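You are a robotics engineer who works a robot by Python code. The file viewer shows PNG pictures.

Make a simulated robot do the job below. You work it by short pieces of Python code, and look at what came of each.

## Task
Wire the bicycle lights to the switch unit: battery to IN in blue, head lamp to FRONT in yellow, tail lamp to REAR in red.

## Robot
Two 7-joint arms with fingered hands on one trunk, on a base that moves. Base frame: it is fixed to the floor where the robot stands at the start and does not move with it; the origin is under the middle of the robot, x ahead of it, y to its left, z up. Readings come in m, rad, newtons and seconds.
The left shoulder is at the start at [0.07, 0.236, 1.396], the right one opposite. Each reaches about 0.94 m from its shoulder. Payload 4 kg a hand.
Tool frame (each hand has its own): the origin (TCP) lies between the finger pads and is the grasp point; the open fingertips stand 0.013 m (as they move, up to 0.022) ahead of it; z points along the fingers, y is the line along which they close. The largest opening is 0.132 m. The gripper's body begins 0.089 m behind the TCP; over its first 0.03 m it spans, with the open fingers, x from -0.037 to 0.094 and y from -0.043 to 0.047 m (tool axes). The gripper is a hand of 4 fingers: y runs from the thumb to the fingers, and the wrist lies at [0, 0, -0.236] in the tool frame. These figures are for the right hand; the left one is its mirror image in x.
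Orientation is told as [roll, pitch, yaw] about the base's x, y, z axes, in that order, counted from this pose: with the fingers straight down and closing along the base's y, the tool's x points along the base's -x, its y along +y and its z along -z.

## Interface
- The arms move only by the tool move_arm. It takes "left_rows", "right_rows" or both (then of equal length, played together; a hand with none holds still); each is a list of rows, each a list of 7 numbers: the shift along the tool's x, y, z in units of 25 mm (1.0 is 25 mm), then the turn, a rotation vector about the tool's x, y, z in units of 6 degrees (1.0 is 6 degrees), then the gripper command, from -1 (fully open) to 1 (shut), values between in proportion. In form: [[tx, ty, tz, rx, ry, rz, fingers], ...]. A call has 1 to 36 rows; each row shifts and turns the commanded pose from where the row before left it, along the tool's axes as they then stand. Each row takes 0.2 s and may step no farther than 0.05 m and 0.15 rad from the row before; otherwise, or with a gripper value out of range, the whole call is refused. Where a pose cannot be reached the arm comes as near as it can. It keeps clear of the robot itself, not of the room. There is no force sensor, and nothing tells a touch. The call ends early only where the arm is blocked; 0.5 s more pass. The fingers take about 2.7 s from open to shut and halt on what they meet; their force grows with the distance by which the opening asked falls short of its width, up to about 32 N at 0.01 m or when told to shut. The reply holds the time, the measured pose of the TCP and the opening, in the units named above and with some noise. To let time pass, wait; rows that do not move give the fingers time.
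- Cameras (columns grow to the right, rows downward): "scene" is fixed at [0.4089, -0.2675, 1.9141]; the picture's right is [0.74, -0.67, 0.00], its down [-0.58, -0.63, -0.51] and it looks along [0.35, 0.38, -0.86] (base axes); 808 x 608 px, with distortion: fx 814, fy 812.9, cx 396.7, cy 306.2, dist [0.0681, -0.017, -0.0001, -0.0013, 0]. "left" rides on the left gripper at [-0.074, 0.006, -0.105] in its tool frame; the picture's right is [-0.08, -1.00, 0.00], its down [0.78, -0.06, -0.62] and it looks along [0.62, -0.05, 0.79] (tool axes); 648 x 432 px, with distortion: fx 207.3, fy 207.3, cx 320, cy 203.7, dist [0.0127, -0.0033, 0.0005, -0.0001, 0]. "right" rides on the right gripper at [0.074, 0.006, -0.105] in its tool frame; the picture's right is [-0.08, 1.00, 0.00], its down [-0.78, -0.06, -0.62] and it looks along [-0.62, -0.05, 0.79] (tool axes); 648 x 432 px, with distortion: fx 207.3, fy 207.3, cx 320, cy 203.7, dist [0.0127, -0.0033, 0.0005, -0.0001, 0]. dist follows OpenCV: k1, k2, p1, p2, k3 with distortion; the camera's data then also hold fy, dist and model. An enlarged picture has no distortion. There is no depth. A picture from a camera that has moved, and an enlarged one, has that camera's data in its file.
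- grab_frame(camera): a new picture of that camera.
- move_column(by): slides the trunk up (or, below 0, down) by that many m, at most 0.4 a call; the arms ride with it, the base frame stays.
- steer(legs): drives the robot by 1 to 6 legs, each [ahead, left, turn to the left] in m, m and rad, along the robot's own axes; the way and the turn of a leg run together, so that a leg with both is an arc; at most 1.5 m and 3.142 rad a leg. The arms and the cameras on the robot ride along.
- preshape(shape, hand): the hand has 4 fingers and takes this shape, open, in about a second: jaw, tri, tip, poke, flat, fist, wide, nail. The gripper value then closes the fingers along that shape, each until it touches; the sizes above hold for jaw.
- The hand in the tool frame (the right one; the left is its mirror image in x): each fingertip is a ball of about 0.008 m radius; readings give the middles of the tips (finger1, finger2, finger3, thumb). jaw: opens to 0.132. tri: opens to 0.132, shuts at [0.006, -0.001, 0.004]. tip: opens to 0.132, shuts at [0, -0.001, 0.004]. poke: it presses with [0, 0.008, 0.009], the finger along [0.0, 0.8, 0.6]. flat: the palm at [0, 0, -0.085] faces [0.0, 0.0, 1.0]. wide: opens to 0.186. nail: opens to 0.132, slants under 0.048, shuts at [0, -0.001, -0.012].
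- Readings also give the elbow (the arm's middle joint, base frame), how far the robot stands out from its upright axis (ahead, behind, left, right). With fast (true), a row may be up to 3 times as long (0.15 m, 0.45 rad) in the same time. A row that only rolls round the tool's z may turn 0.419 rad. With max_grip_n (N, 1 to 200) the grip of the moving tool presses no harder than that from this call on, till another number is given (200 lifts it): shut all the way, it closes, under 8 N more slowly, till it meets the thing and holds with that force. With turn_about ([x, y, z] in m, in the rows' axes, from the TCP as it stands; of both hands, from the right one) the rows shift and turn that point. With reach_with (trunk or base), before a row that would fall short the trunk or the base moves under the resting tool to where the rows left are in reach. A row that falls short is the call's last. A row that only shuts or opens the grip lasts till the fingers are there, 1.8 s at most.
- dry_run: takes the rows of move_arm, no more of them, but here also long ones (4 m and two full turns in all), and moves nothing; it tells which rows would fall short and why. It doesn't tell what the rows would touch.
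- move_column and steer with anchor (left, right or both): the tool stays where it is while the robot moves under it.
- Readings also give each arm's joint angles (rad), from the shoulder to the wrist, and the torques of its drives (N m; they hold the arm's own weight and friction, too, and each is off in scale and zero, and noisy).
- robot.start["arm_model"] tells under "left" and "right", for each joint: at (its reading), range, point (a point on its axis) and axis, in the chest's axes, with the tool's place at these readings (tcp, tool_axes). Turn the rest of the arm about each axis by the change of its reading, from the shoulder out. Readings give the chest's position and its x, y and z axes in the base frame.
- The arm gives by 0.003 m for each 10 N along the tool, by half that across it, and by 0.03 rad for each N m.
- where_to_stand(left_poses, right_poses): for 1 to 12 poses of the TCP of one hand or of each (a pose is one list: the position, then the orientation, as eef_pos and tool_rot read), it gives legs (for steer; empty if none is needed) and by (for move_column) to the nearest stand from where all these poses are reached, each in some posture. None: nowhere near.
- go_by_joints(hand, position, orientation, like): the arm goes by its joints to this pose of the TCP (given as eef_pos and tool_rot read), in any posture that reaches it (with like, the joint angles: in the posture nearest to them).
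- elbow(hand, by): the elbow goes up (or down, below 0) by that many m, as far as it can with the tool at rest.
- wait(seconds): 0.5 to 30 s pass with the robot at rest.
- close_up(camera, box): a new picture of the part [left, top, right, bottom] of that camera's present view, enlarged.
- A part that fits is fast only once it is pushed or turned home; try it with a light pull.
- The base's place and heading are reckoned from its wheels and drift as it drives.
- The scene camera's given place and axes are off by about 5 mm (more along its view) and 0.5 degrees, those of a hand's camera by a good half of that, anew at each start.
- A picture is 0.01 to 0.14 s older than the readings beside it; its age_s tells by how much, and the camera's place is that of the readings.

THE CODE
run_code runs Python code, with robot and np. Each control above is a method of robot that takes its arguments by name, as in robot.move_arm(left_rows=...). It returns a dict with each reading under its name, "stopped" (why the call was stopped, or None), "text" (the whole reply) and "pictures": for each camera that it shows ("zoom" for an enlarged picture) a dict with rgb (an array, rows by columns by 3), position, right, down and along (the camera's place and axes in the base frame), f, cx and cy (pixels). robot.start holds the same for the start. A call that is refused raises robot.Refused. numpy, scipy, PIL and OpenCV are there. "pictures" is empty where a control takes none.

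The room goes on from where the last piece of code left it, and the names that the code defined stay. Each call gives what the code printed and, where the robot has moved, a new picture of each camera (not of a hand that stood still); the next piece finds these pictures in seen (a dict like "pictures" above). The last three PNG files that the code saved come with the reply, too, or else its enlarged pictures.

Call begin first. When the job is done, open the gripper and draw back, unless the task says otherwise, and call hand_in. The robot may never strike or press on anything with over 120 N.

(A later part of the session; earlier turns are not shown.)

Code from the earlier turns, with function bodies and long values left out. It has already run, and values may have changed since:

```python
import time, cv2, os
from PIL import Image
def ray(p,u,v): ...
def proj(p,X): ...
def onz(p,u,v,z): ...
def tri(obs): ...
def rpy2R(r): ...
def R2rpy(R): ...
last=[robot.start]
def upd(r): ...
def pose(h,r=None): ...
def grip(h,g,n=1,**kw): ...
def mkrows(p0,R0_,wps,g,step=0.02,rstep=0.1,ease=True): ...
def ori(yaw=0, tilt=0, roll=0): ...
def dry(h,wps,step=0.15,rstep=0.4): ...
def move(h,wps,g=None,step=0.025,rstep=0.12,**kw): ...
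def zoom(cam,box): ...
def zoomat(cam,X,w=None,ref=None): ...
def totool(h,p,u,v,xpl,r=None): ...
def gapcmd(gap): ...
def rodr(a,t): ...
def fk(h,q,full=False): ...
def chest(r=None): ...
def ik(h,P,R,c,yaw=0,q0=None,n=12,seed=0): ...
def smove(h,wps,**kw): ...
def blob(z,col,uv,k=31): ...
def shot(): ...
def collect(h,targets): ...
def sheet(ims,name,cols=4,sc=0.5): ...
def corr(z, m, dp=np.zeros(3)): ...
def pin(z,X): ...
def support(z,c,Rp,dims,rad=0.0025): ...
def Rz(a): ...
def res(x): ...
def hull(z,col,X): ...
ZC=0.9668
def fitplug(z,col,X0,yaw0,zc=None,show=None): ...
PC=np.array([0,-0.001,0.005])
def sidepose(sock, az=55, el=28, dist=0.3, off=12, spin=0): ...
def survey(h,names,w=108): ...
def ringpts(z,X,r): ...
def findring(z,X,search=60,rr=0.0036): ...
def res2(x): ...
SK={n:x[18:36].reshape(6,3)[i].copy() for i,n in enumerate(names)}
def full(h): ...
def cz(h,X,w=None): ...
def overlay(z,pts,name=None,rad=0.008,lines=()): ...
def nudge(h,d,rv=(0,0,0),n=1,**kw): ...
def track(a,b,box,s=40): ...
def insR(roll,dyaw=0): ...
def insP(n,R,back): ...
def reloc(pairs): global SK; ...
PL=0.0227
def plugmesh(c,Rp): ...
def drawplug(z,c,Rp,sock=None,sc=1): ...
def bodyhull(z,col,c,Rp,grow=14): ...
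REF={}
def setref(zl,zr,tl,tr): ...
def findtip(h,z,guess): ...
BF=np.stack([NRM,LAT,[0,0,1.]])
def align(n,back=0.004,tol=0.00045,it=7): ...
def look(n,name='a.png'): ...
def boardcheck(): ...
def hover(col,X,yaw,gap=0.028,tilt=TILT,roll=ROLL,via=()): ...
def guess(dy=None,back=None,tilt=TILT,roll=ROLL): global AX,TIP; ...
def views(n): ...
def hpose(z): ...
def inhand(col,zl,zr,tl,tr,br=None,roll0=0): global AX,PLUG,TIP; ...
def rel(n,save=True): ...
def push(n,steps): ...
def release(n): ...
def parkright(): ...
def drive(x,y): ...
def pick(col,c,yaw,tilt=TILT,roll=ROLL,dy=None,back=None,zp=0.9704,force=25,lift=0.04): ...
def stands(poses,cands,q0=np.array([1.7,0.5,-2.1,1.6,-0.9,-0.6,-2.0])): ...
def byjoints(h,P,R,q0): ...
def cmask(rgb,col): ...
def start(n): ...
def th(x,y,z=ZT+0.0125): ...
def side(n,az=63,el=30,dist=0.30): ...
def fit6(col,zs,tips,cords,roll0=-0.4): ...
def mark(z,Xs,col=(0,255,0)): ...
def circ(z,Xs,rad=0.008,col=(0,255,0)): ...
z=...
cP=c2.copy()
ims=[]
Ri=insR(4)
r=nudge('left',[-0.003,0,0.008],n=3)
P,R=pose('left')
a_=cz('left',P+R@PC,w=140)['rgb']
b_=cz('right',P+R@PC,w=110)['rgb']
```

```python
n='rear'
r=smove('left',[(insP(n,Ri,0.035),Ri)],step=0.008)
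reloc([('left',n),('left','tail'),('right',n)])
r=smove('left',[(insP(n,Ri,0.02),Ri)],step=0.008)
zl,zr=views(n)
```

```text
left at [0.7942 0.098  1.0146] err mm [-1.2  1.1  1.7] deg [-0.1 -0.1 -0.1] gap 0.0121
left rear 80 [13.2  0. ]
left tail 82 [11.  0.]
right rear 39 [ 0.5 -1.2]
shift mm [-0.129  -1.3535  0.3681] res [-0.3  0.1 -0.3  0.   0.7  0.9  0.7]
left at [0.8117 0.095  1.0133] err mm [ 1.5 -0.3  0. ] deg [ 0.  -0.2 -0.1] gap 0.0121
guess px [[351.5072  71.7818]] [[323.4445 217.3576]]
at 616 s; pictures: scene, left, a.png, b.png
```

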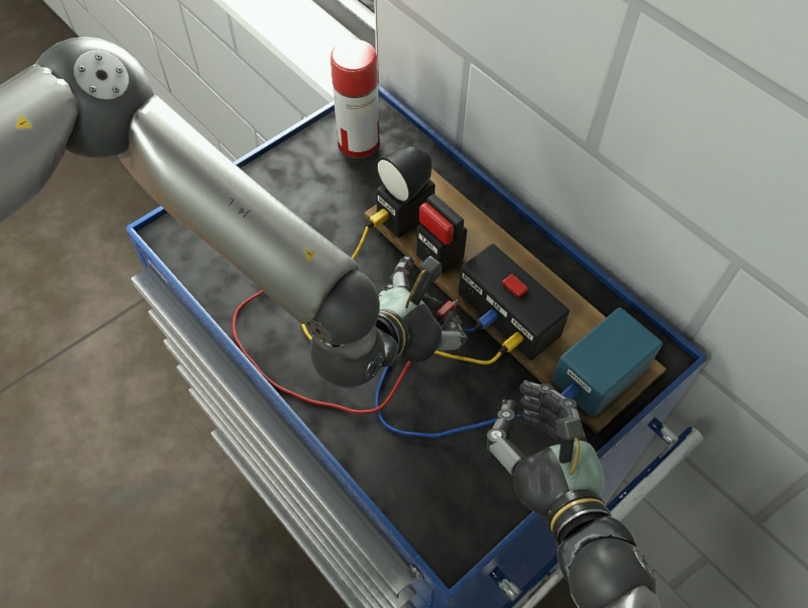

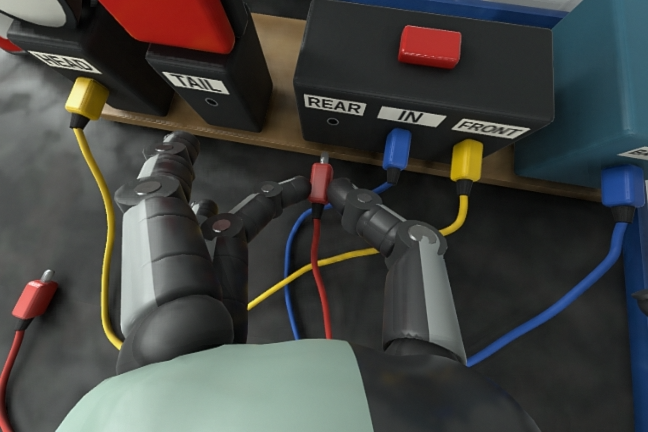

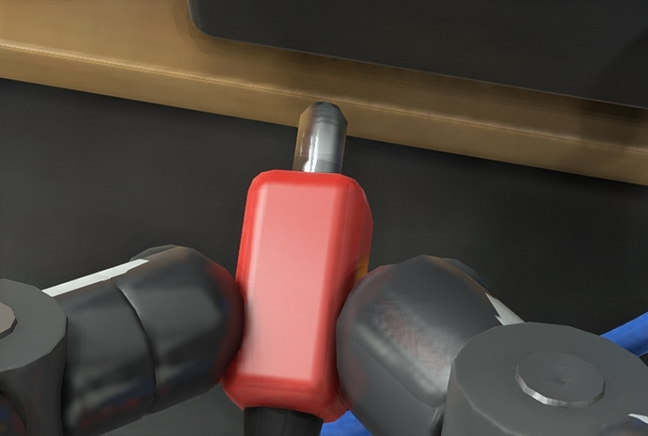

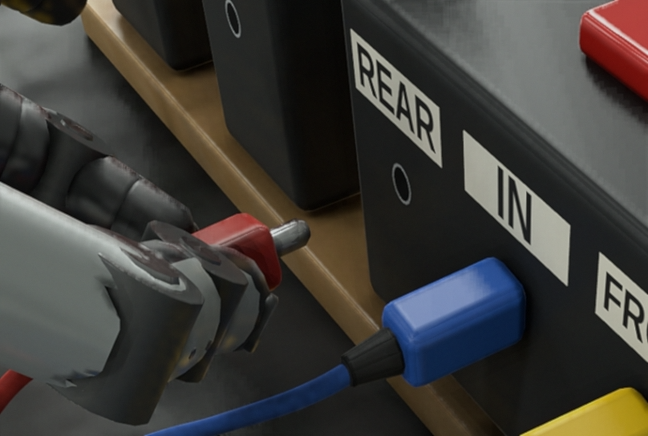

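```python
inhand('red',zl,zr,(325,109),(308,230),(274,243),roll0=-0.3)
```

```text
tri err [0.0003, 0.0003] TIP [-0.0161 -0.0008  0.0277] centre [-0.0026  0.0012  0.0096] yaw 1.5 pitch up -5.2 turn [6.4 4.6 3.6] rms 0.85
at 616 s; pictures: b.png
```

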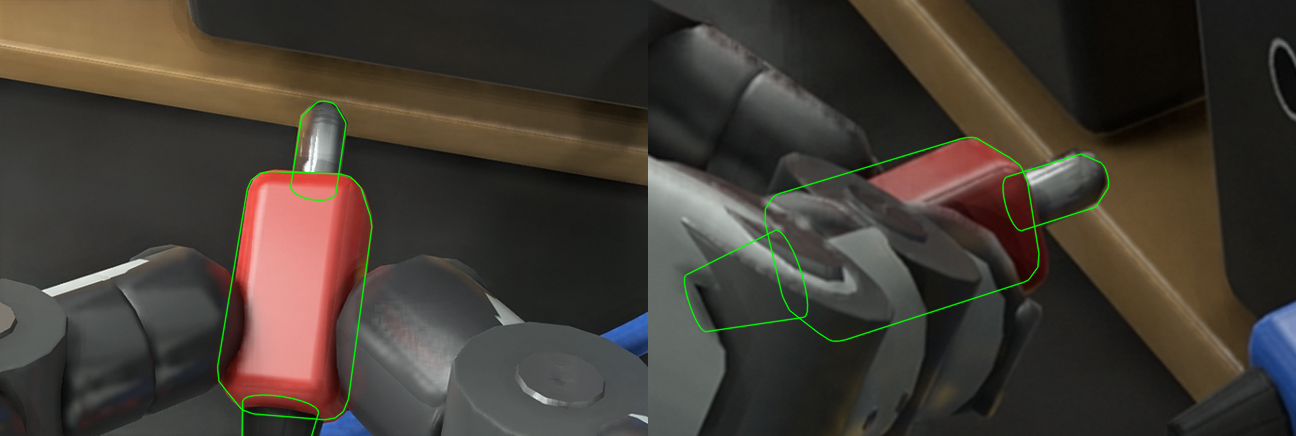

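```python
def redness(im):
    im=im.astype(float);return im[...,0]-0.5*(im[...,1]+im[...,2])
def topedge(z,x0,x1,y0,y1,thr=None):
    m=redness(z['rgb']);ys=[]
    for x in range(x0,x1):
        col=m[y0:y1,x];th=thr or 0.5*np.percentile(col,90);i=np.argmax(col>th)
        ys.append((x,y0+i-1+(th-col[i-1])/(col[i]-col[i-1])))
    ys=np.array(ys);p=np.polyfit(ys[:,0],ys[:,1],1);print('slope deg',np.degrees(np.arctan(-p[0])),'rms',np.std(np.polyval(p,ys[:,0])-ys[:,1]))
    return [(x0,np.polyval(p,x0)),(x1,np.polyval(p,x1))]
e_r=topedge(zr,196,238,200,245,thr=22)
def plane(z,u,v):
    def d(p): return z['along']+ (p[0]-z['cx'])/z['f']*np.array(z['right'])+(p[1]-z['cy'])/z['f']*np.array(z['down'])
    n_=np.cross(d(u),d(v));return n_/np.linalg.norm(n_)
nr=plane(zr,*e_r);nl=plane(zl,(325,109),(284,410))
a=np.cross(nr,nl);a/=np.linalg.norm(a)*np.sign(a[0]);print('yaw',np.degrees(np.arctan2(a[1],a[0])),'pitch',np.degrees(np.arcsin(a[2])))
im=cv2.resize(zr['rgb'][170:310,160:340],None,fx=5,fy=5,interpolation=cv2.INTER_CUBIC)
cv2.line(im,*[tuple(int((q-o+0.5)*5) for q,o in zip(p,(160,170))) for p in e_r],(0,255,0),1);Image.fromarray(im).save('a.png')
```

```text
slope deg 32.58958095256354 rms 3.1439937698582656
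yaw 1.5339602711650104 pitch 10.411142647702489
at 616 s; pictures: a.png
```

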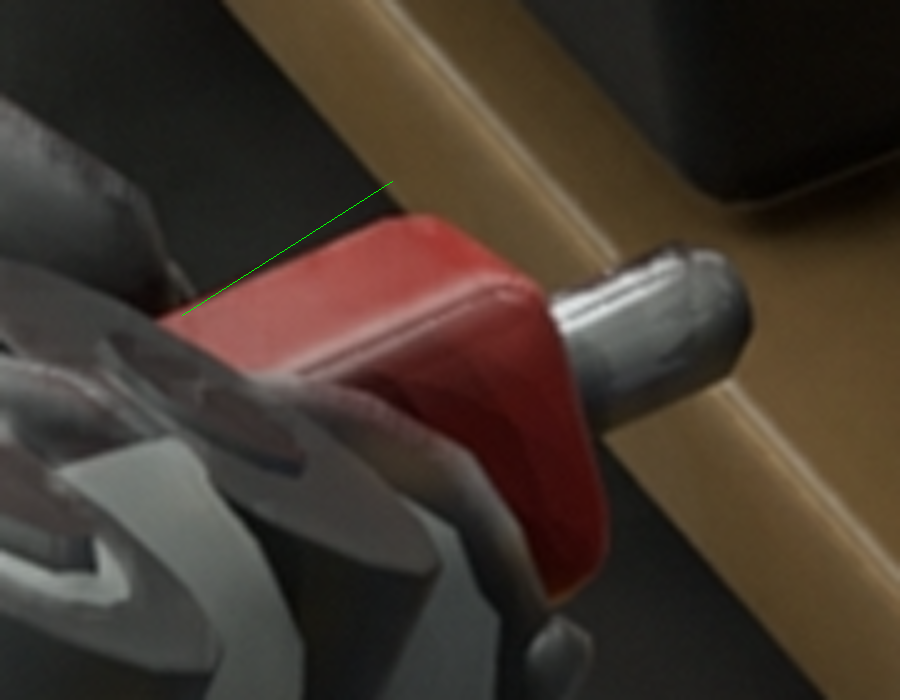

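```python
cv=lambda p:(p[0]/5+160-0.5,p[1]/5+170-0.5)
As=[]
for e_ in (((175,313),(390,219)),((305,376),(490,290))):
    nr=plane(zr,cv(e_[0]),cv(e_[1]));a=np.cross(nr,nl);a/=np.linalg.norm(a)*np.sign(a[0]);As.append(a);print('yaw',np.degrees(np.arctan2(a[1],a[0])),'pitch',np.degrees(np.arcsin(a[2])))
a=np.mean(As,0);a/=np.linalg.norm(a);P,R=hpose(zl);AX=R.T@a
tp,_=tri([(zl,325,109),(zr,308,230)]);TIP=R.T@(tp-P);print(TIP)
Ri=insR(4);r=smove('left',[(insP(n,Ri,0.016),Ri)],step=0.008)
zl,zr=views(n)
```

```text
yaw 1.9708404815232947 pitch 1.005720226901908
yaw 1.9175270681493914 pitch 2.1667254789892043
[-0.0164 -0.0008  0.0271]
left at [0.8153 0.0938 1.0148] err mm [-0.4  0.7 -1.2] deg [-0.2  0.   0.3] gap 0.0121
guess px [[343.9682  70.5134]] [[324.1086 217.1893]]
at 616 s; pictures: scene, left, a.png, b.png
```

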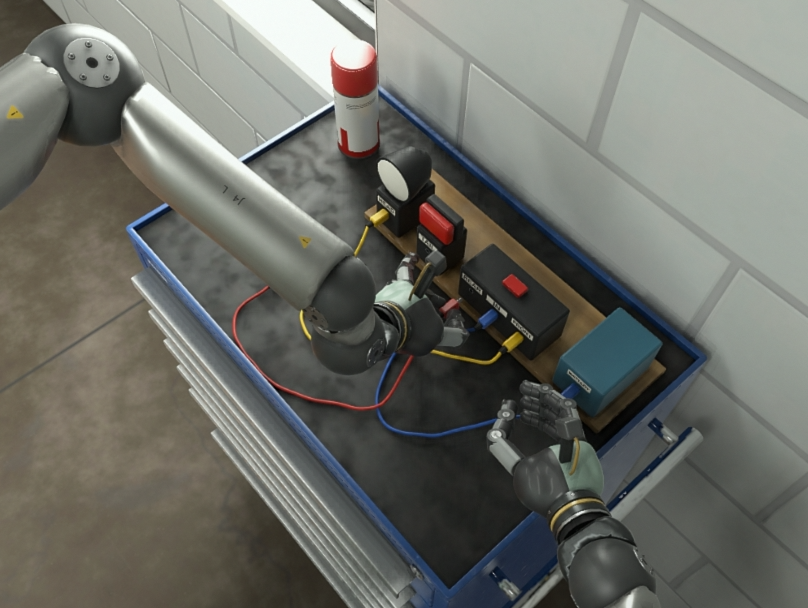

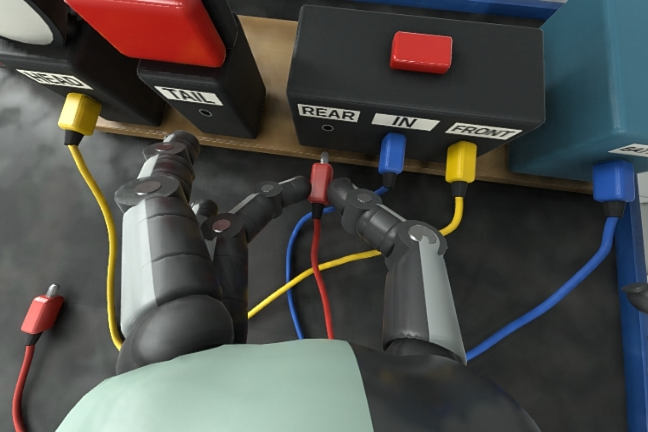

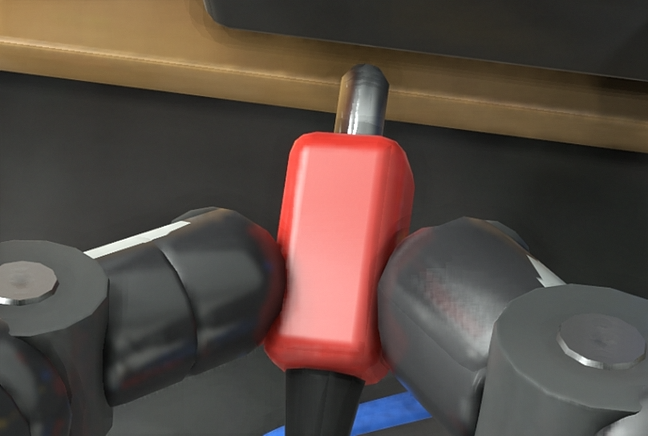

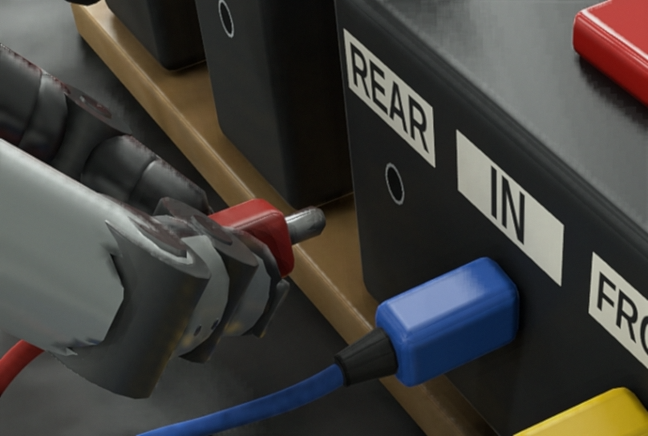

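```python
P,R=hpose(zl)
tp,e=tri([(zl,366,72),(zr,324,217)]);print(e,R.T@(tp-P));TIP=R.T@(tp-P)
nl=plane(zl,(366,72),(321,440));nr=plane(zr,(212,215),(255,198.5));a=np.cross(nr,nl);a/=np.linalg.norm(a)*np.sign(a[0]);print('yaw',np.degrees(np.arctan2(a[1],a[0])),'pitch',np.degrees(np.arcsin(a[2])))
REF['col']='red';setref(zl,zr,np.array([366.,72]),np.array([324.,217]))
start(n)
```

```text
[0.0003, 0.0003] [-0.0171 -0.0005  0.0242]
yaw 0.22096829178789879 pitch -0.4457892654503971
tip-socket mm (in,left,up) [-17.09  -0.66  -0.92] by readings [-17.3  -1.6   0.5] res px 1.4 [(1.0, 70), array([ 0.3, -2. ]), (0.99, 35)]
tip-socket mm (in,left,up) [-6.12 -1.14 -0.25] by readings [-7.7  0.8  2.2] res px 2.8 [(1.0, 58), array([ 0. , -2.1]), (0.9, 32)]
tip-socket mm (in,left,up) [-4.04  0.13  0.25] by readings [-5.5  0.3  3.1] res px 2.9 [(0.99, 58), array([ 0.5, -2. ]), (0.84, 30)]
[21.31, -0.61, 6.01, -0.02, 0.42, -0.66, -0.13]
tip by readings [1.6 0.7 3.3] torq [22.76, -0.75, 6.73, -0.35, 0.64, -1.12, -0.19] idle [-0.0229, 0.0769, 0.0038]
at 619 s; pictures: scene, left, a.png, b.png
```

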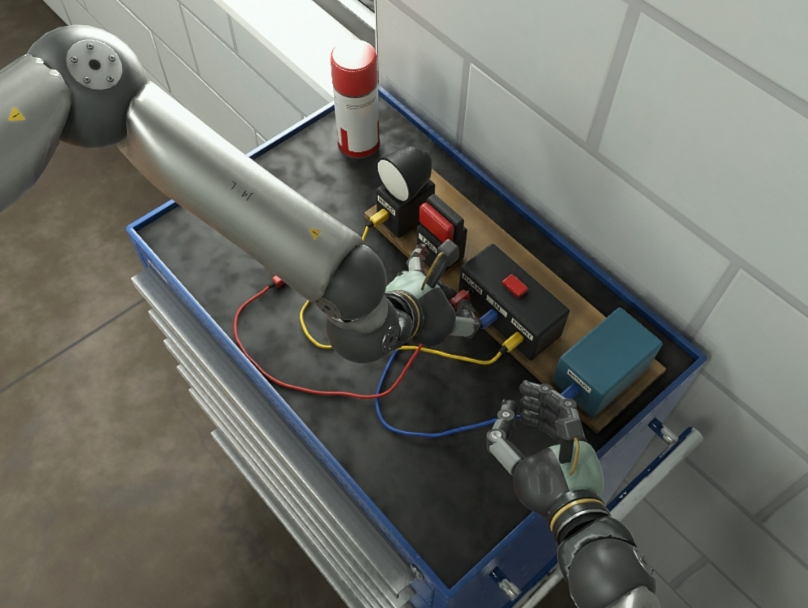

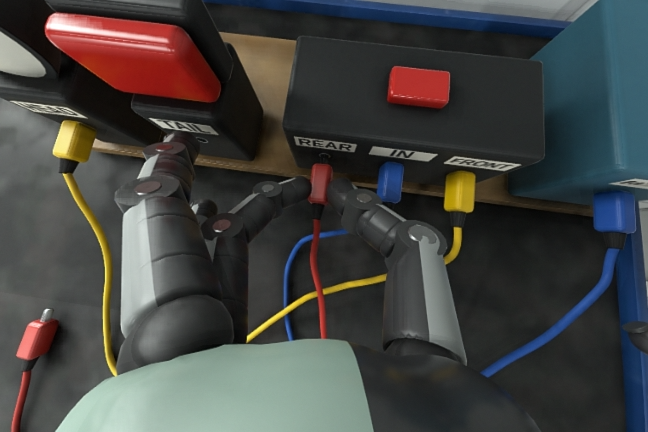

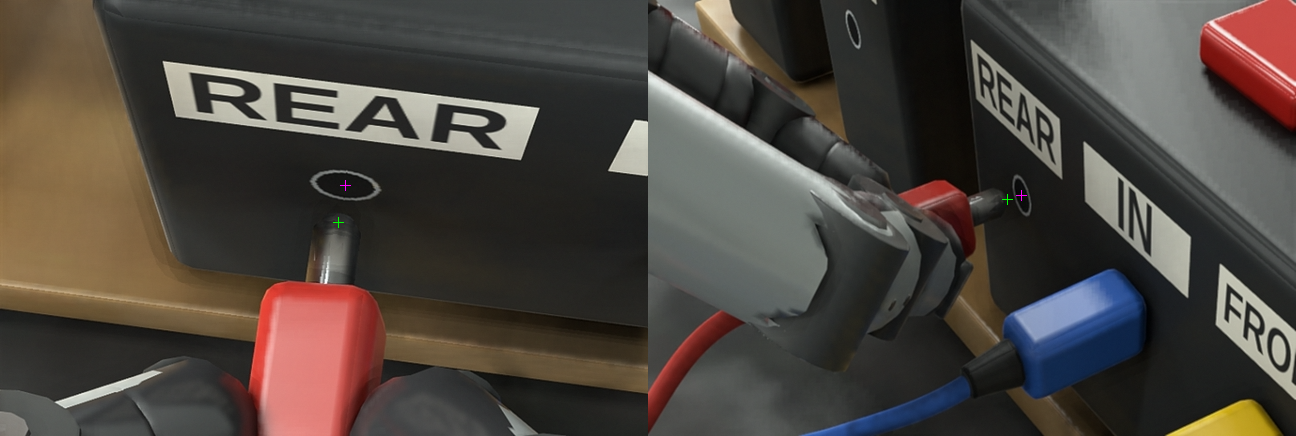

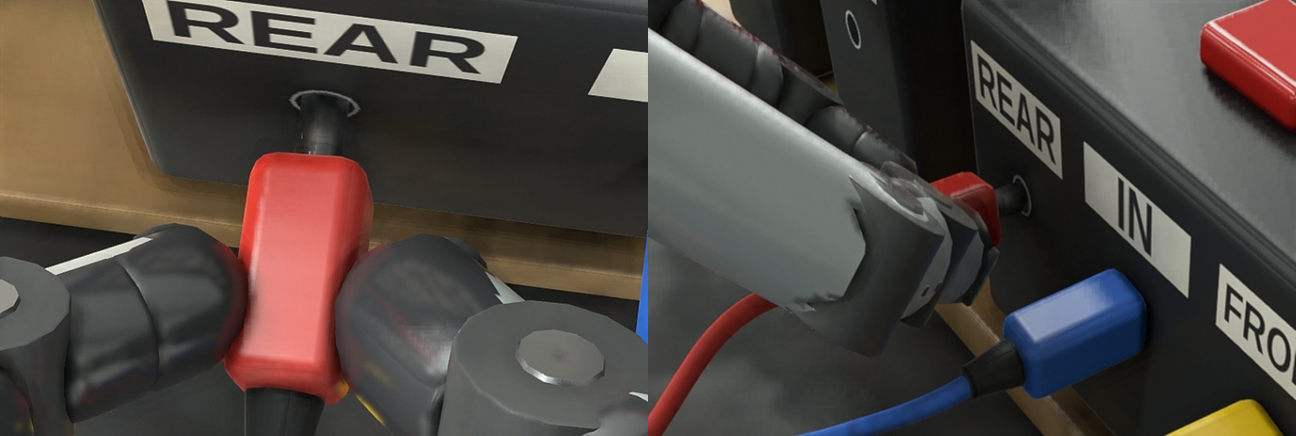

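```python
push(n,[0.005,0.004,0.003,0.003])
```

```text
tip by readings [4.  1.1 2.7] torq [24.37, -0.5, 7.03, -2.71, 1.06, -1.6, -0.11] idle [-0.0229, 0.0769, 0.0038]
tip by readings [9.3 0.5 2.2] torq [25.27, 0.07, 7.29, -2.6, 1.1, -2.0, -0.06] idle [-0.0229, 0.0769, 0.0038]
tip by readings [10.6 -0.7  2.1] torq [26.65, 0.11, 8.16, -3.9, 1.48, -2.27, -0.26] idle [-0.0237, 0.0775, 0.0036]
tip by readings [11.   0.1  2.5] torq [27.98, 0.49, 7.84, -5.27, 1.84, -2.71, -0.31] idle [-0.0237, 0.0775, 0.0036]
at 623 s; pictures: scene, left, a.png
```

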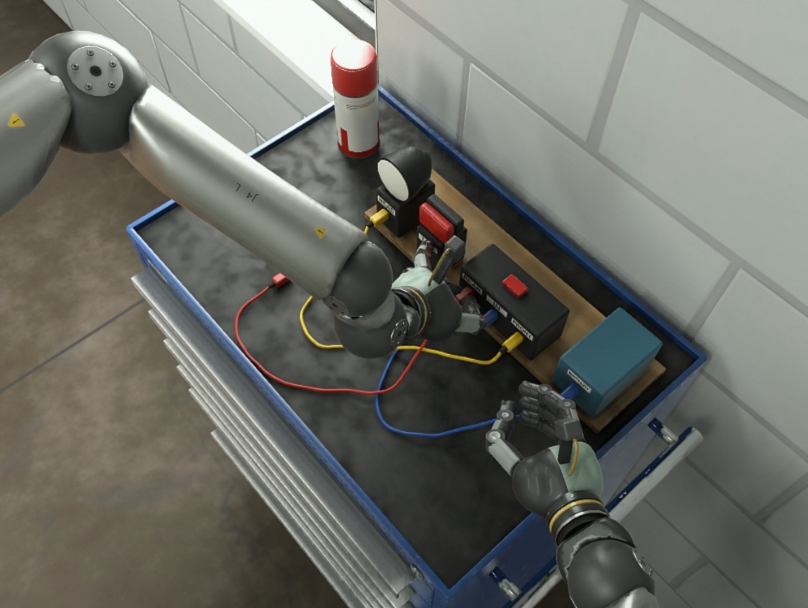

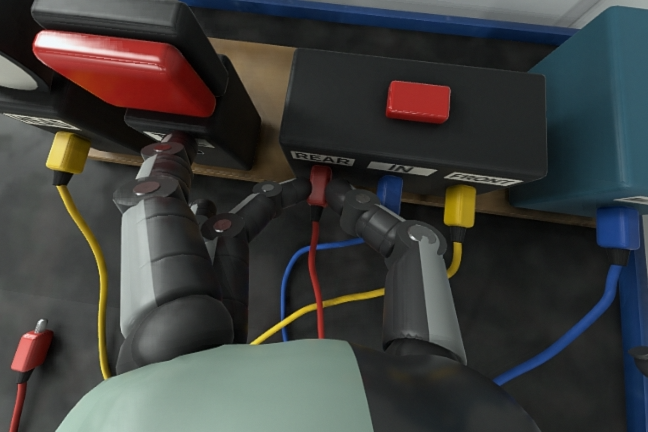

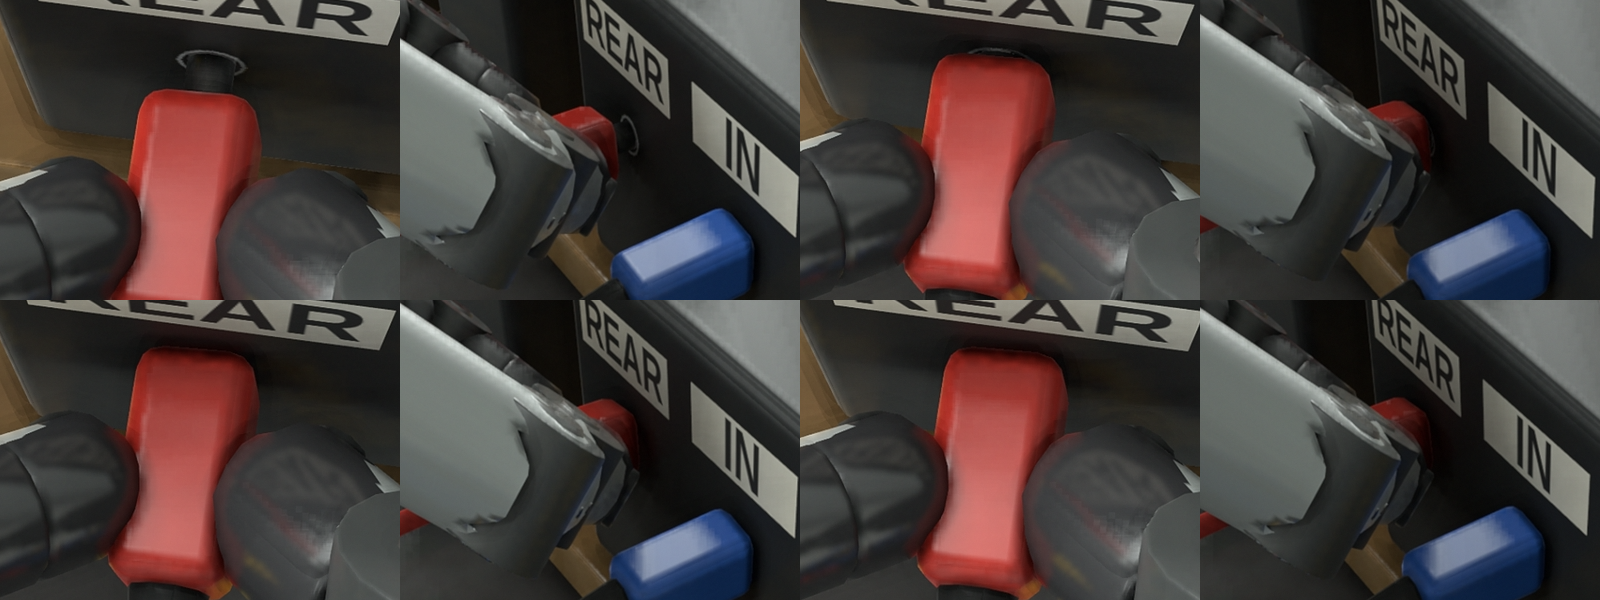

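```python
push(n,[0.001,-0.0108,0.008,-0.0045])
```

```text
tip by readings [11.   0.1  2.3] torq [28.91, 0.51, 8.26, -6.3, 1.75, -2.76, -0.29] idle [-0.0237, 0.0775, 0.0036]
tip by readings [9.3 1.6 3.4] torq [21.83, -0.6, 6.41, 0.96, 0.17, -0.54, -0.09] idle [-0.0225, 0.0767, 0.0033]
tip by readings [10.   0.4  0.6] torq [25.18, 0.89, 6.63, -3.63, 0.95, -1.95, -0.32] idle [-0.024, 0.0776, 0.0032]
tip by readings [9.7 0.5 0.8] torq [23.66, -0.6, 7.45, -1.24, 0.47, -1.4, -0.15] idle [-0.024, 0.0776, 0.0032]
at 628 s; pictures: scene, a.png
```

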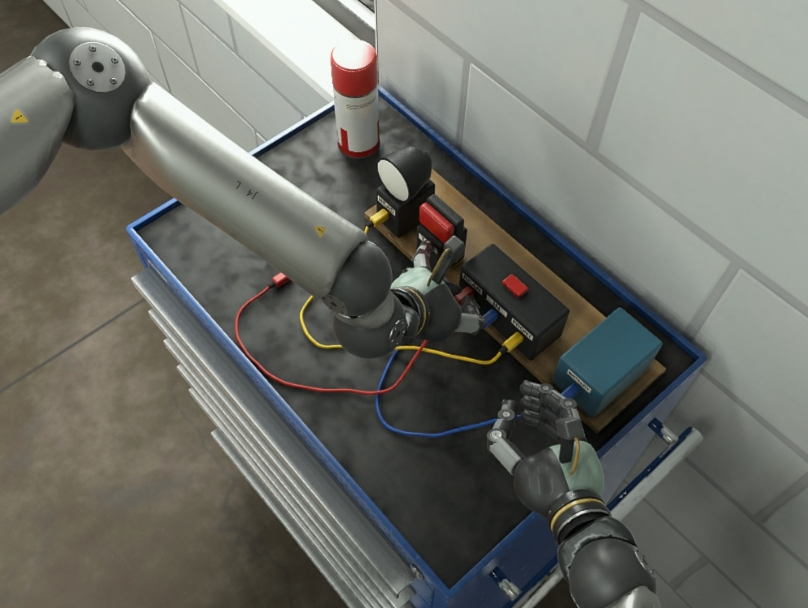

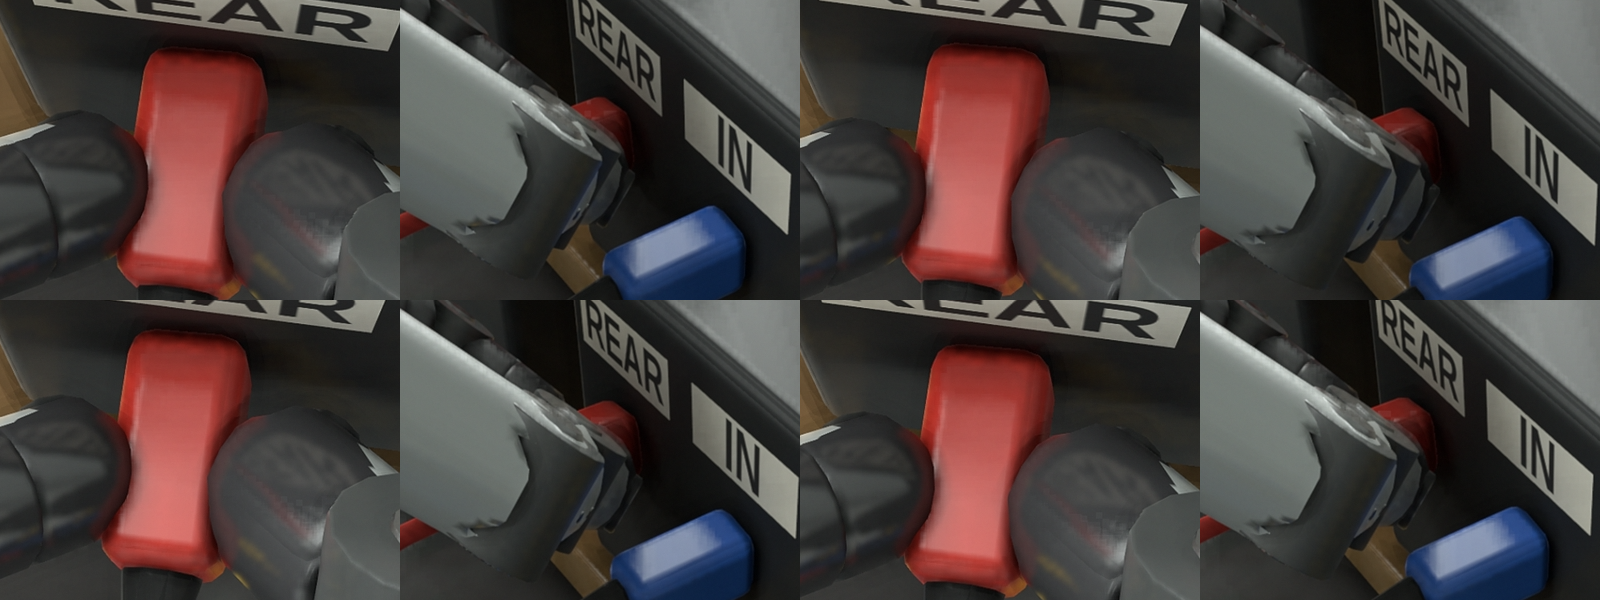

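```python
r=grip('left',gapcmd(0.020),n=3);print(r['left_finger_gap'])
a0,b0=look(n,'c.png')
nudge('left',BF.T@np.array([-0.006,0,0.013]),n=3)
nudge('left',BF.T@np.array([-0.014,0,0.03]),n=3)
look(n,'b.png');
```

```text
0.0186
tip by readings [9.7 0.4 3.2] torq [23.9, -0.24, 6.4, -1.07, 0.33, -1.19, -0.29] idle [-0.024, 0.0776, 0.0032]
tip by readings [-8.9  2.2 45. ] torq [22.03, -1.36, 6.9, 0.32, 0.14, -0.75, -0.09] idle [-0.0232, 0.0993, -0.0093]
at 632 s; pictures: scene, left, c.png, b.png
```

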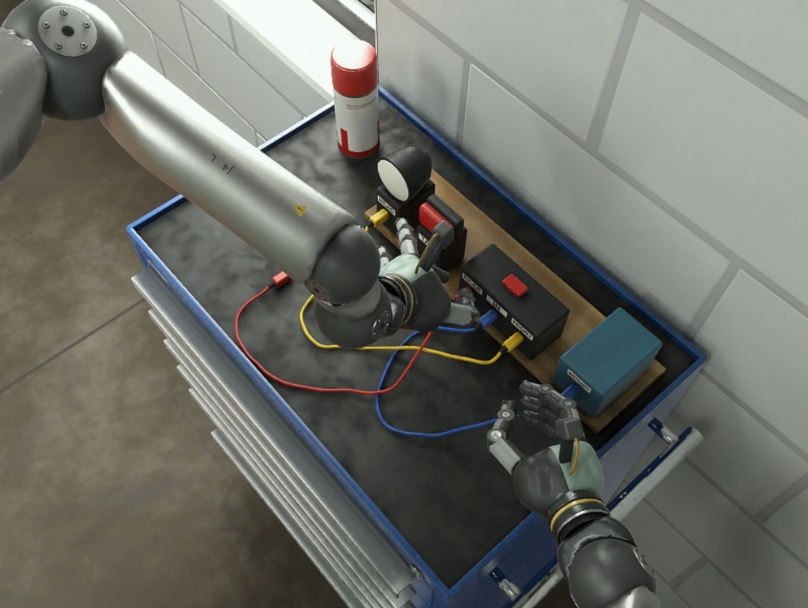

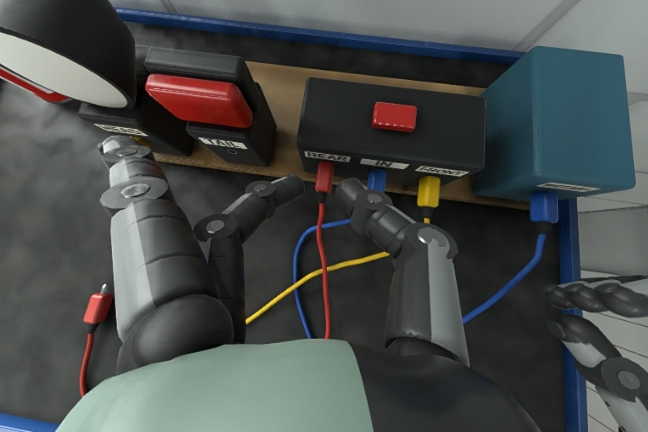

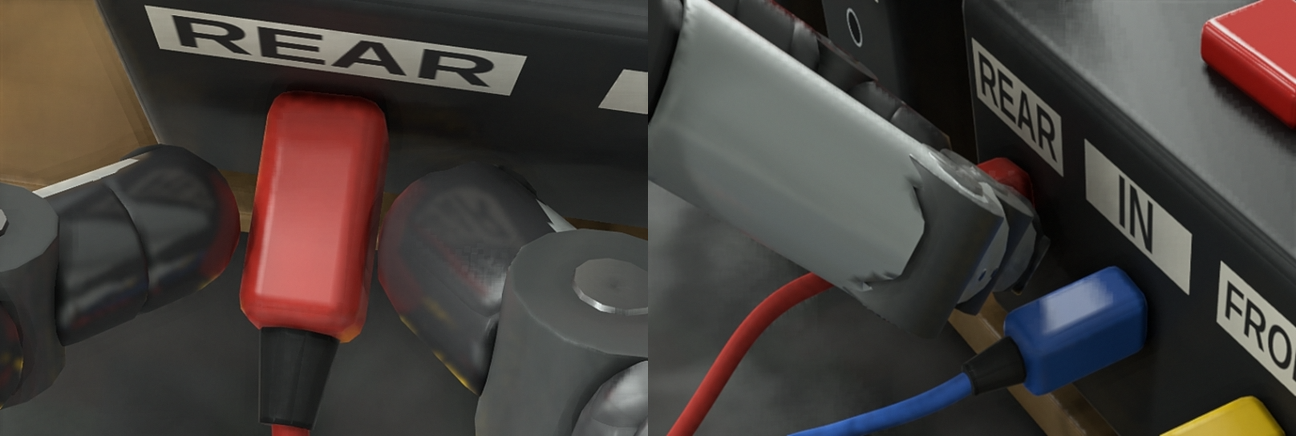

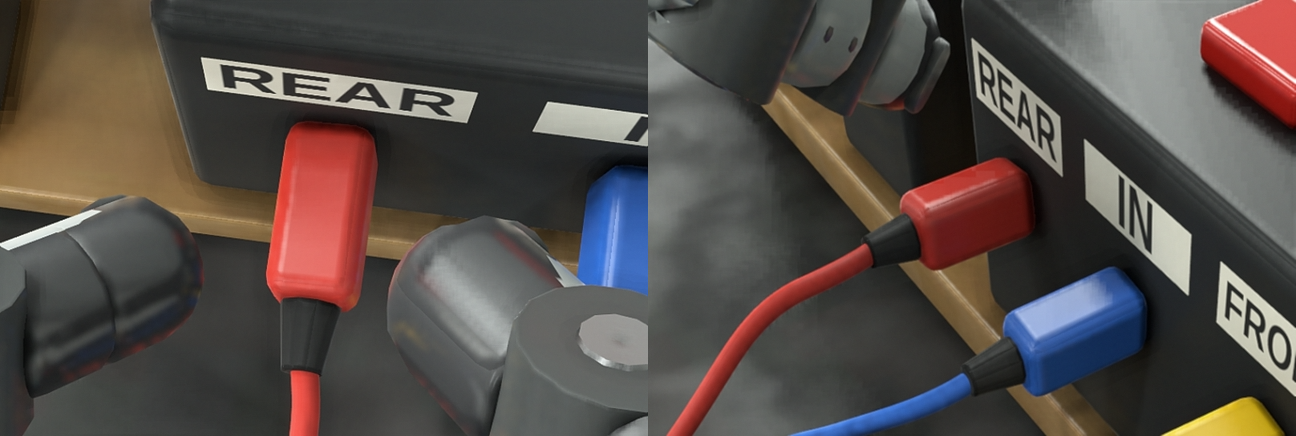

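```python
P,R=pose('left')
r=smove('left',[(P+[-0.06,0,0.02],R)])
XL=np.array([0.70,0.297,ZC]);yL=np.radians(-16)
z=cz('left',XL,w=110);XL,yL=fitplug(z,'red',XL,yL,show='c.png')
XL,yL=hover('red',XL,yL)
```

```text
left at [0.7655 0.0932 1.0799] err mm [ 0.9 -1.8  1.4] deg [-0.  -0.  -0.1] gap 0.0197
Traceback (most recent call last):
  File "code135", line 4, in <module>
    z=cz('left',XL,w=110);XL,yL=fitplug(z,'red',XL,yL,show='c.png')
                                ~~~~~~~^^^^^^^^^^^^^^^^^^^^^^^^^^^^
  File "code25", line 2, in fitplug
    hl=hull(z,col,X0);so=np.max(hl@NN.T,0);zc=ZC if zc is None else zc
                                ~~^~~~~
ValueError: matmul: Input operand 0 does not have enough dimensions (has 0, gufunc core with signature (n?,k),(k,m?)->(n?,m?) requires 1)
at 633 s; pictures: scene, left, 1270_zoom.png
```

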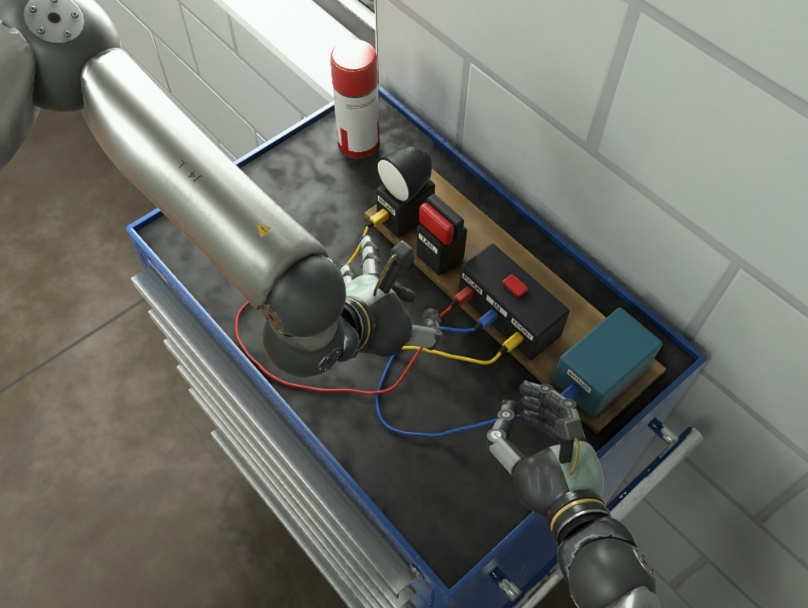

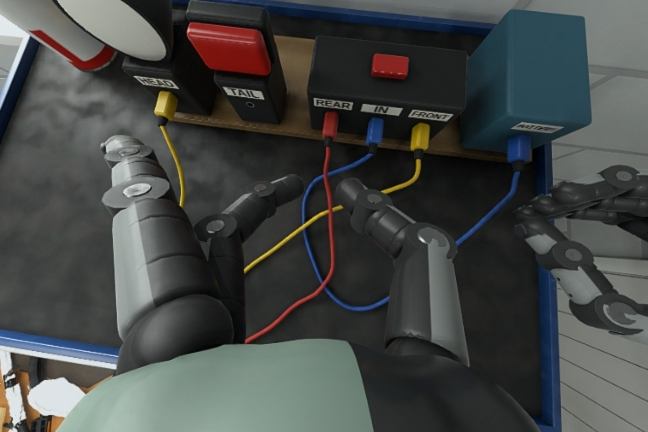

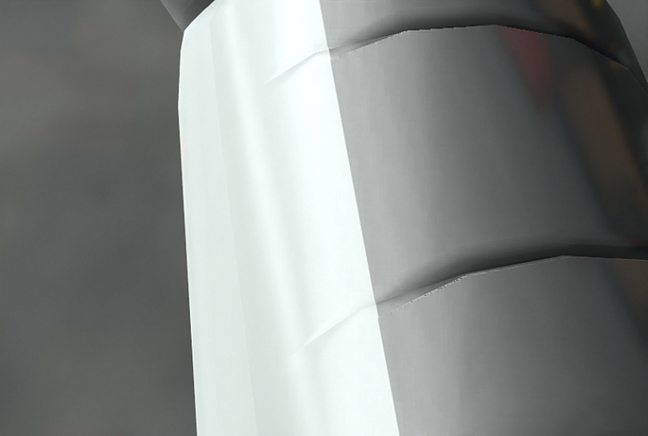

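```python
XL,yL=hover('red',XL,yL)
```

```text
NOT MOVED: left hand would fall short: row 7 (row 7: joint 3, 7 at its end (1 is at the shoulder); short by 0.031 m and 0.017 rad; another posture of the arm reaches the last pose; with reach_with the robot looks for a place from which the rows are in reach)
left fingertips at the last pose, as now bent (base frame): [[0.716, 0.395, 1.031], [0.7, 0.323, 0.998], [0.685, 0.405, 0.999], [0.69, 0.279, 0.996]]
Traceback (most recent call last):
  File "code136", line 1, in <module>
    XL,yL=hover('red',XL,yL)
          ~~~~~^^^^^^^^^^^^^
  File "code66", line 5, in hover
    r=smove('left',[*via,(X+[0,0,0.09]-0.01*ax-Rg@PC,Rg),(X+[0,0,0.03]-0.005*ax-Rg@PC,Rg)]);print(r['left_joint angles'])
  File "code18", line 4, in smove
    print('NOT MOVED:',t);raise RuntimeError('reach')
                          ^^^^^^^^^^^^^^^^^^^^^^^^^^^
RuntimeError: reach
at 634 s; pictures: scene, left
```

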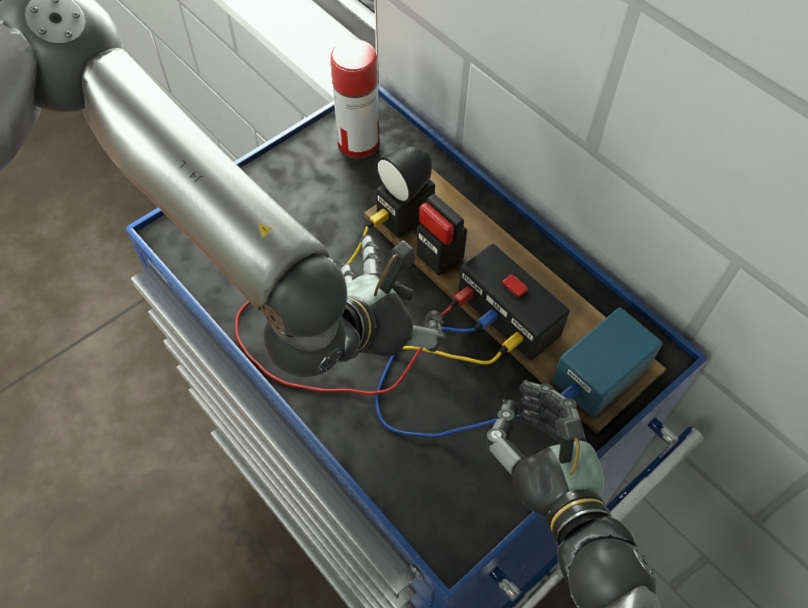

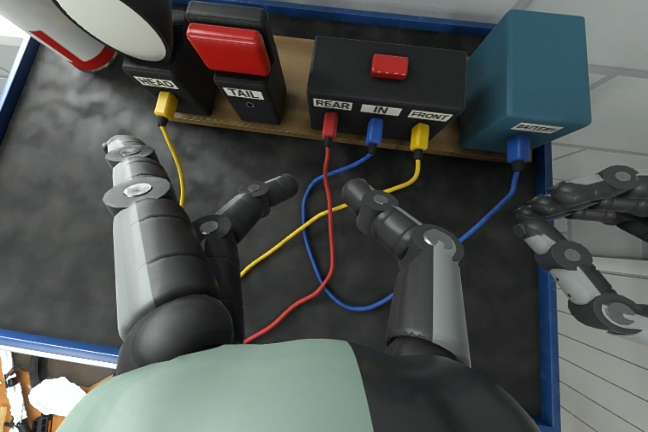

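```python
Rg=ori(-16+7,48,5);guess()
Rt=insR(22);Rt2=insR(15)
poses=[(XL+[0,0,0.09]-Rg@PC,Rg),(XL-Rg@PC,Rg),(insP('tail',Rt,0.035),Rt),(insP('tail',Rt,-0.01),Rt)]
stands(poses,[(x,y,1.426) for x in (0.15,0.09,0.03,-0.02) for y in (-0.01,0.07,0.14,0.2,0.26)])
for y in (0.07,0.14,0.2):
  for x in (0.15,0.09,0.03):
    P,R=sidepose(SK['tail'],spin=180,el=30,az=63,off=8,dist=0.30);o=ik('right',P,R,np.array([x,y,1.426]),q0=np.array(last[0]['right_joint angles']));print(x,y,o)
```

```text
(0.15, -0.01, 1.426) [0.0, None, 0.29, 0.46]
(0.15, 0.07, 1.426) [0.13, 0.0, 0.12, 0.36]
(0.15, 0.14, 1.426) [0.32, 0.21, 0.38, 0.37]
(0.15, 0.2, 1.426) [0.4, 0.33, 0.37, 0.3]
(0.15, 0.26, 1.426) [0.26, 0.52, 0.19, 0.12]
(0.09, -0.01, 1.426) [0.01, 0.0, 0.51, 0.61]
(0.09, 0.07, 1.426) [0.22, 0.1, 0.4, 0.53]
(0.09, 0.14, 1.426) [0.47, 0.33, 0.4, 0.35]
(0.09, 0.2, 1.426) [0.56, 0.42, 0.27, 0.18]
(0.09, 0.26, 1.426) [0.47, 0.51, 0.09, None]
(0.03, -0.01, 1.426) [0.09, 0.05, 0.58, 0.49]
(0.03, 0.07, 1.426) [0.26, 0.19, 0.51, 0.39]
(0.03, 0.14, 1.426) [0.44, 0.35, 0.32, 0.19]
(0.03, 0.2, 1.426) [0.59, 0.46, 0.14, None]
(0.03, 0.26, 1.426) [0.66, 0.52, None, None]
(-0.02, -0.01, 1.426) [0.14, 0.13, 0.48, 0.32]
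(-0.02, 0.07, 1.426) [0.28, 0.24, 0.37, None]
(-0.02, 0.14, 1.426) [0.42, 0.36, 0.11, None]
(-0.02, 0.2, 1.426) [0.53, 0.46, None, None]
(-0.02, 0.26, 1.426) [0.62, 0.52, None, None]
0.15 0.07 [(np.float64(0.63), array([ 0.45,  0.57, -0.52,  1.52, -0.83,  0.04,  2.15]), array([ 0.37, -0.34,  1.17]))]
0.09 0.07 [(np.float64(0.62), array([ 0.64,  0.5 , -0.62,  1.25, -0.85,  0.12,  2.09]), array([ 0.37, -0.32,  1.19]))]
0.03 0.07 [(np.float64(0.62), array([ 0.86,  0.4 , -0.75,  0.88, -0.85,  0.27,  2.02]), array([ 0.36, -0.28,  1.23]))]
0.15 0.14 [(np.float64(0.63), array([ 0.46,  0.71, -0.53,  1.49, -0.83,  0.2 ,  2.16]), array([ 0.36, -0.31,  1.19]))]
0.09 0.14 [(np.float64(0.62), array([ 0.67,  0.63, -0.67,  1.21, -0.85,  0.28,  2.11]), array([ 0.36, -0.28,  1.21]))]
0.03 0.14 [(np.float64(0.61), array([ 0.92,  0.51, -0.86,  0.83, -0.86,  0.44,  2.03]), array([ 0.36, -0.24,  1.25]))]
0.15 0.2 [(np.float64(0.63), array([ 0.48,  0.82, -0.57,  1.43, -0.83,  0.34,  2.15]), array([ 0.36, -0.28,  1.22]))]
0.09 0.2 [(np.float64(0.62), array([ 0.73,  0.73, -0.75,  1.14, -0.85,  0.43,  2.1 ]), array([ 0.36, -0.25,  1.24]))]
0.03 0.2 [(np.float64(0.62), array([ 0.99,  0.57, -1.  ,  0.72, -0.85,  0.62,  2.04]), array([ 0.36, -0.2 ,  1.27]))]
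at 634 s; pictures: none, as the robot has not moved
```

```python
parkright()
P,R=pose('left');smove('left',[(P+[-0.03,0,0.02],R)])
drive(0.10,0.14)
XL,yL=hover('red',XL,yL)
```

```text
right at [ 0.62   -0.3387  1.1431] err mm [ 1.  -1.1  3.1] deg [-0.2  0.2  0.3] gap 0.0047
left at [0.738  0.0934 1.0981] err mm [ 1.2 -0.6 -0.4] deg [-0.1  0.  -0.1] gap 0.0274
base [0.0961, 0.1426, 0.005] [0.6856, 0.248, 1.0989] [0.5736, -0.1856, 1.1435]
left at [0.694  0.3002 1.0022] err mm [2.4 0.5 2. ] deg [ 0.1 -0.   0.2] gap 0.0275
[1.566, 0.649, -2.299, 1.965, -0.288, -0.976, -2.494]
plug [0.7048 0.303 ] yaw -3.3 rms px 0.6
at 643 s; pictures: scene, right, left, b.png
```

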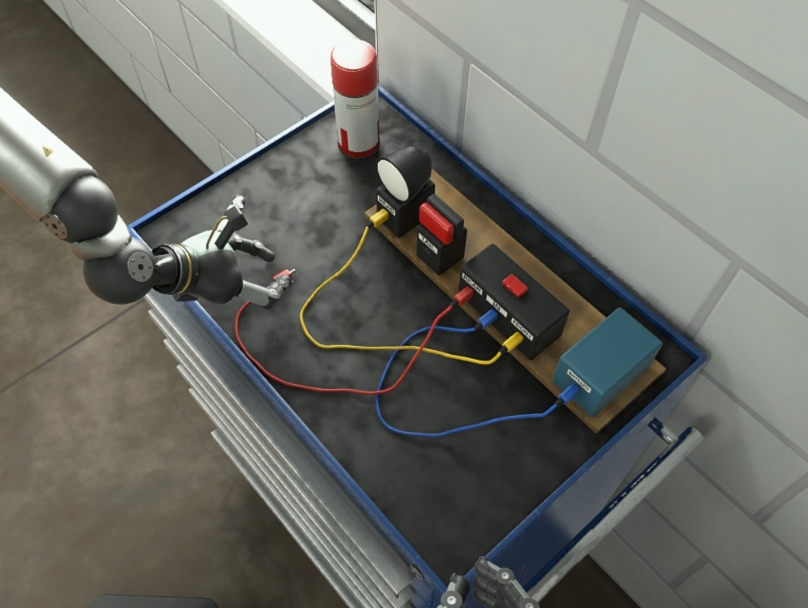

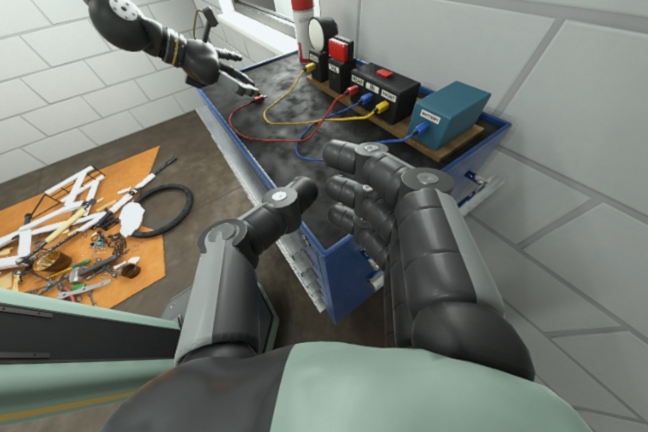

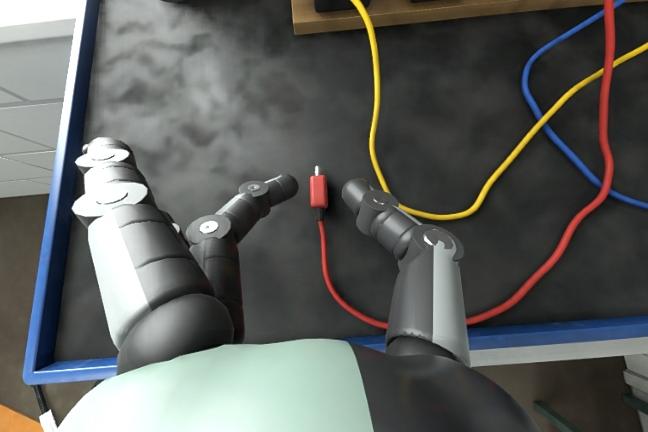

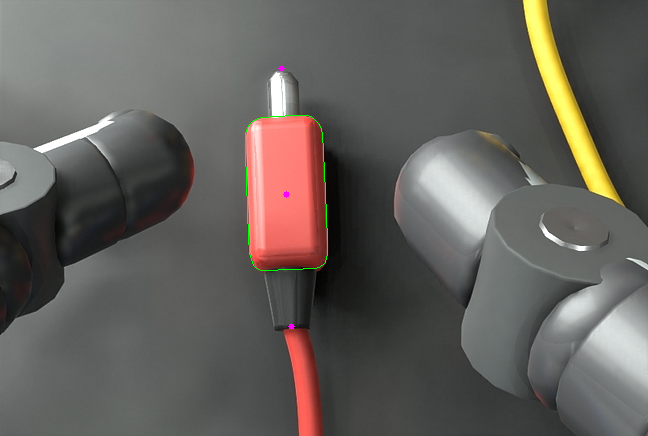

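```python
pick('red',XL,yL)
```

```text
left at [0.6971 0.304  0.9789] err mm [ 1.6  0.2 -0.9] deg [-0.3 -0.1  0. ] gap 0.0275
plug [0.7053 0.3022] yaw -3.8 rms px 1.2
plug [0.7063 0.3027] yaw -3.9 rms px 1.3
pinch rel plug mm [-6.5 -1.7  6.9] TCP z 0.9770730067702772 0.9763 [14.93, 0.79, 4.82, 2.15, 0.04, 0.06, -0.17]
[[-0.0232, 0.0789, 0.0031], [0.0003, 0.0087, 0.0033], [0.0233, 0.0865, -0.0008], [0.0002, -0.0148, 0.0038]] 0.0093
gap 0.0087
at 650 s; pictures: scene, left, a.png
```

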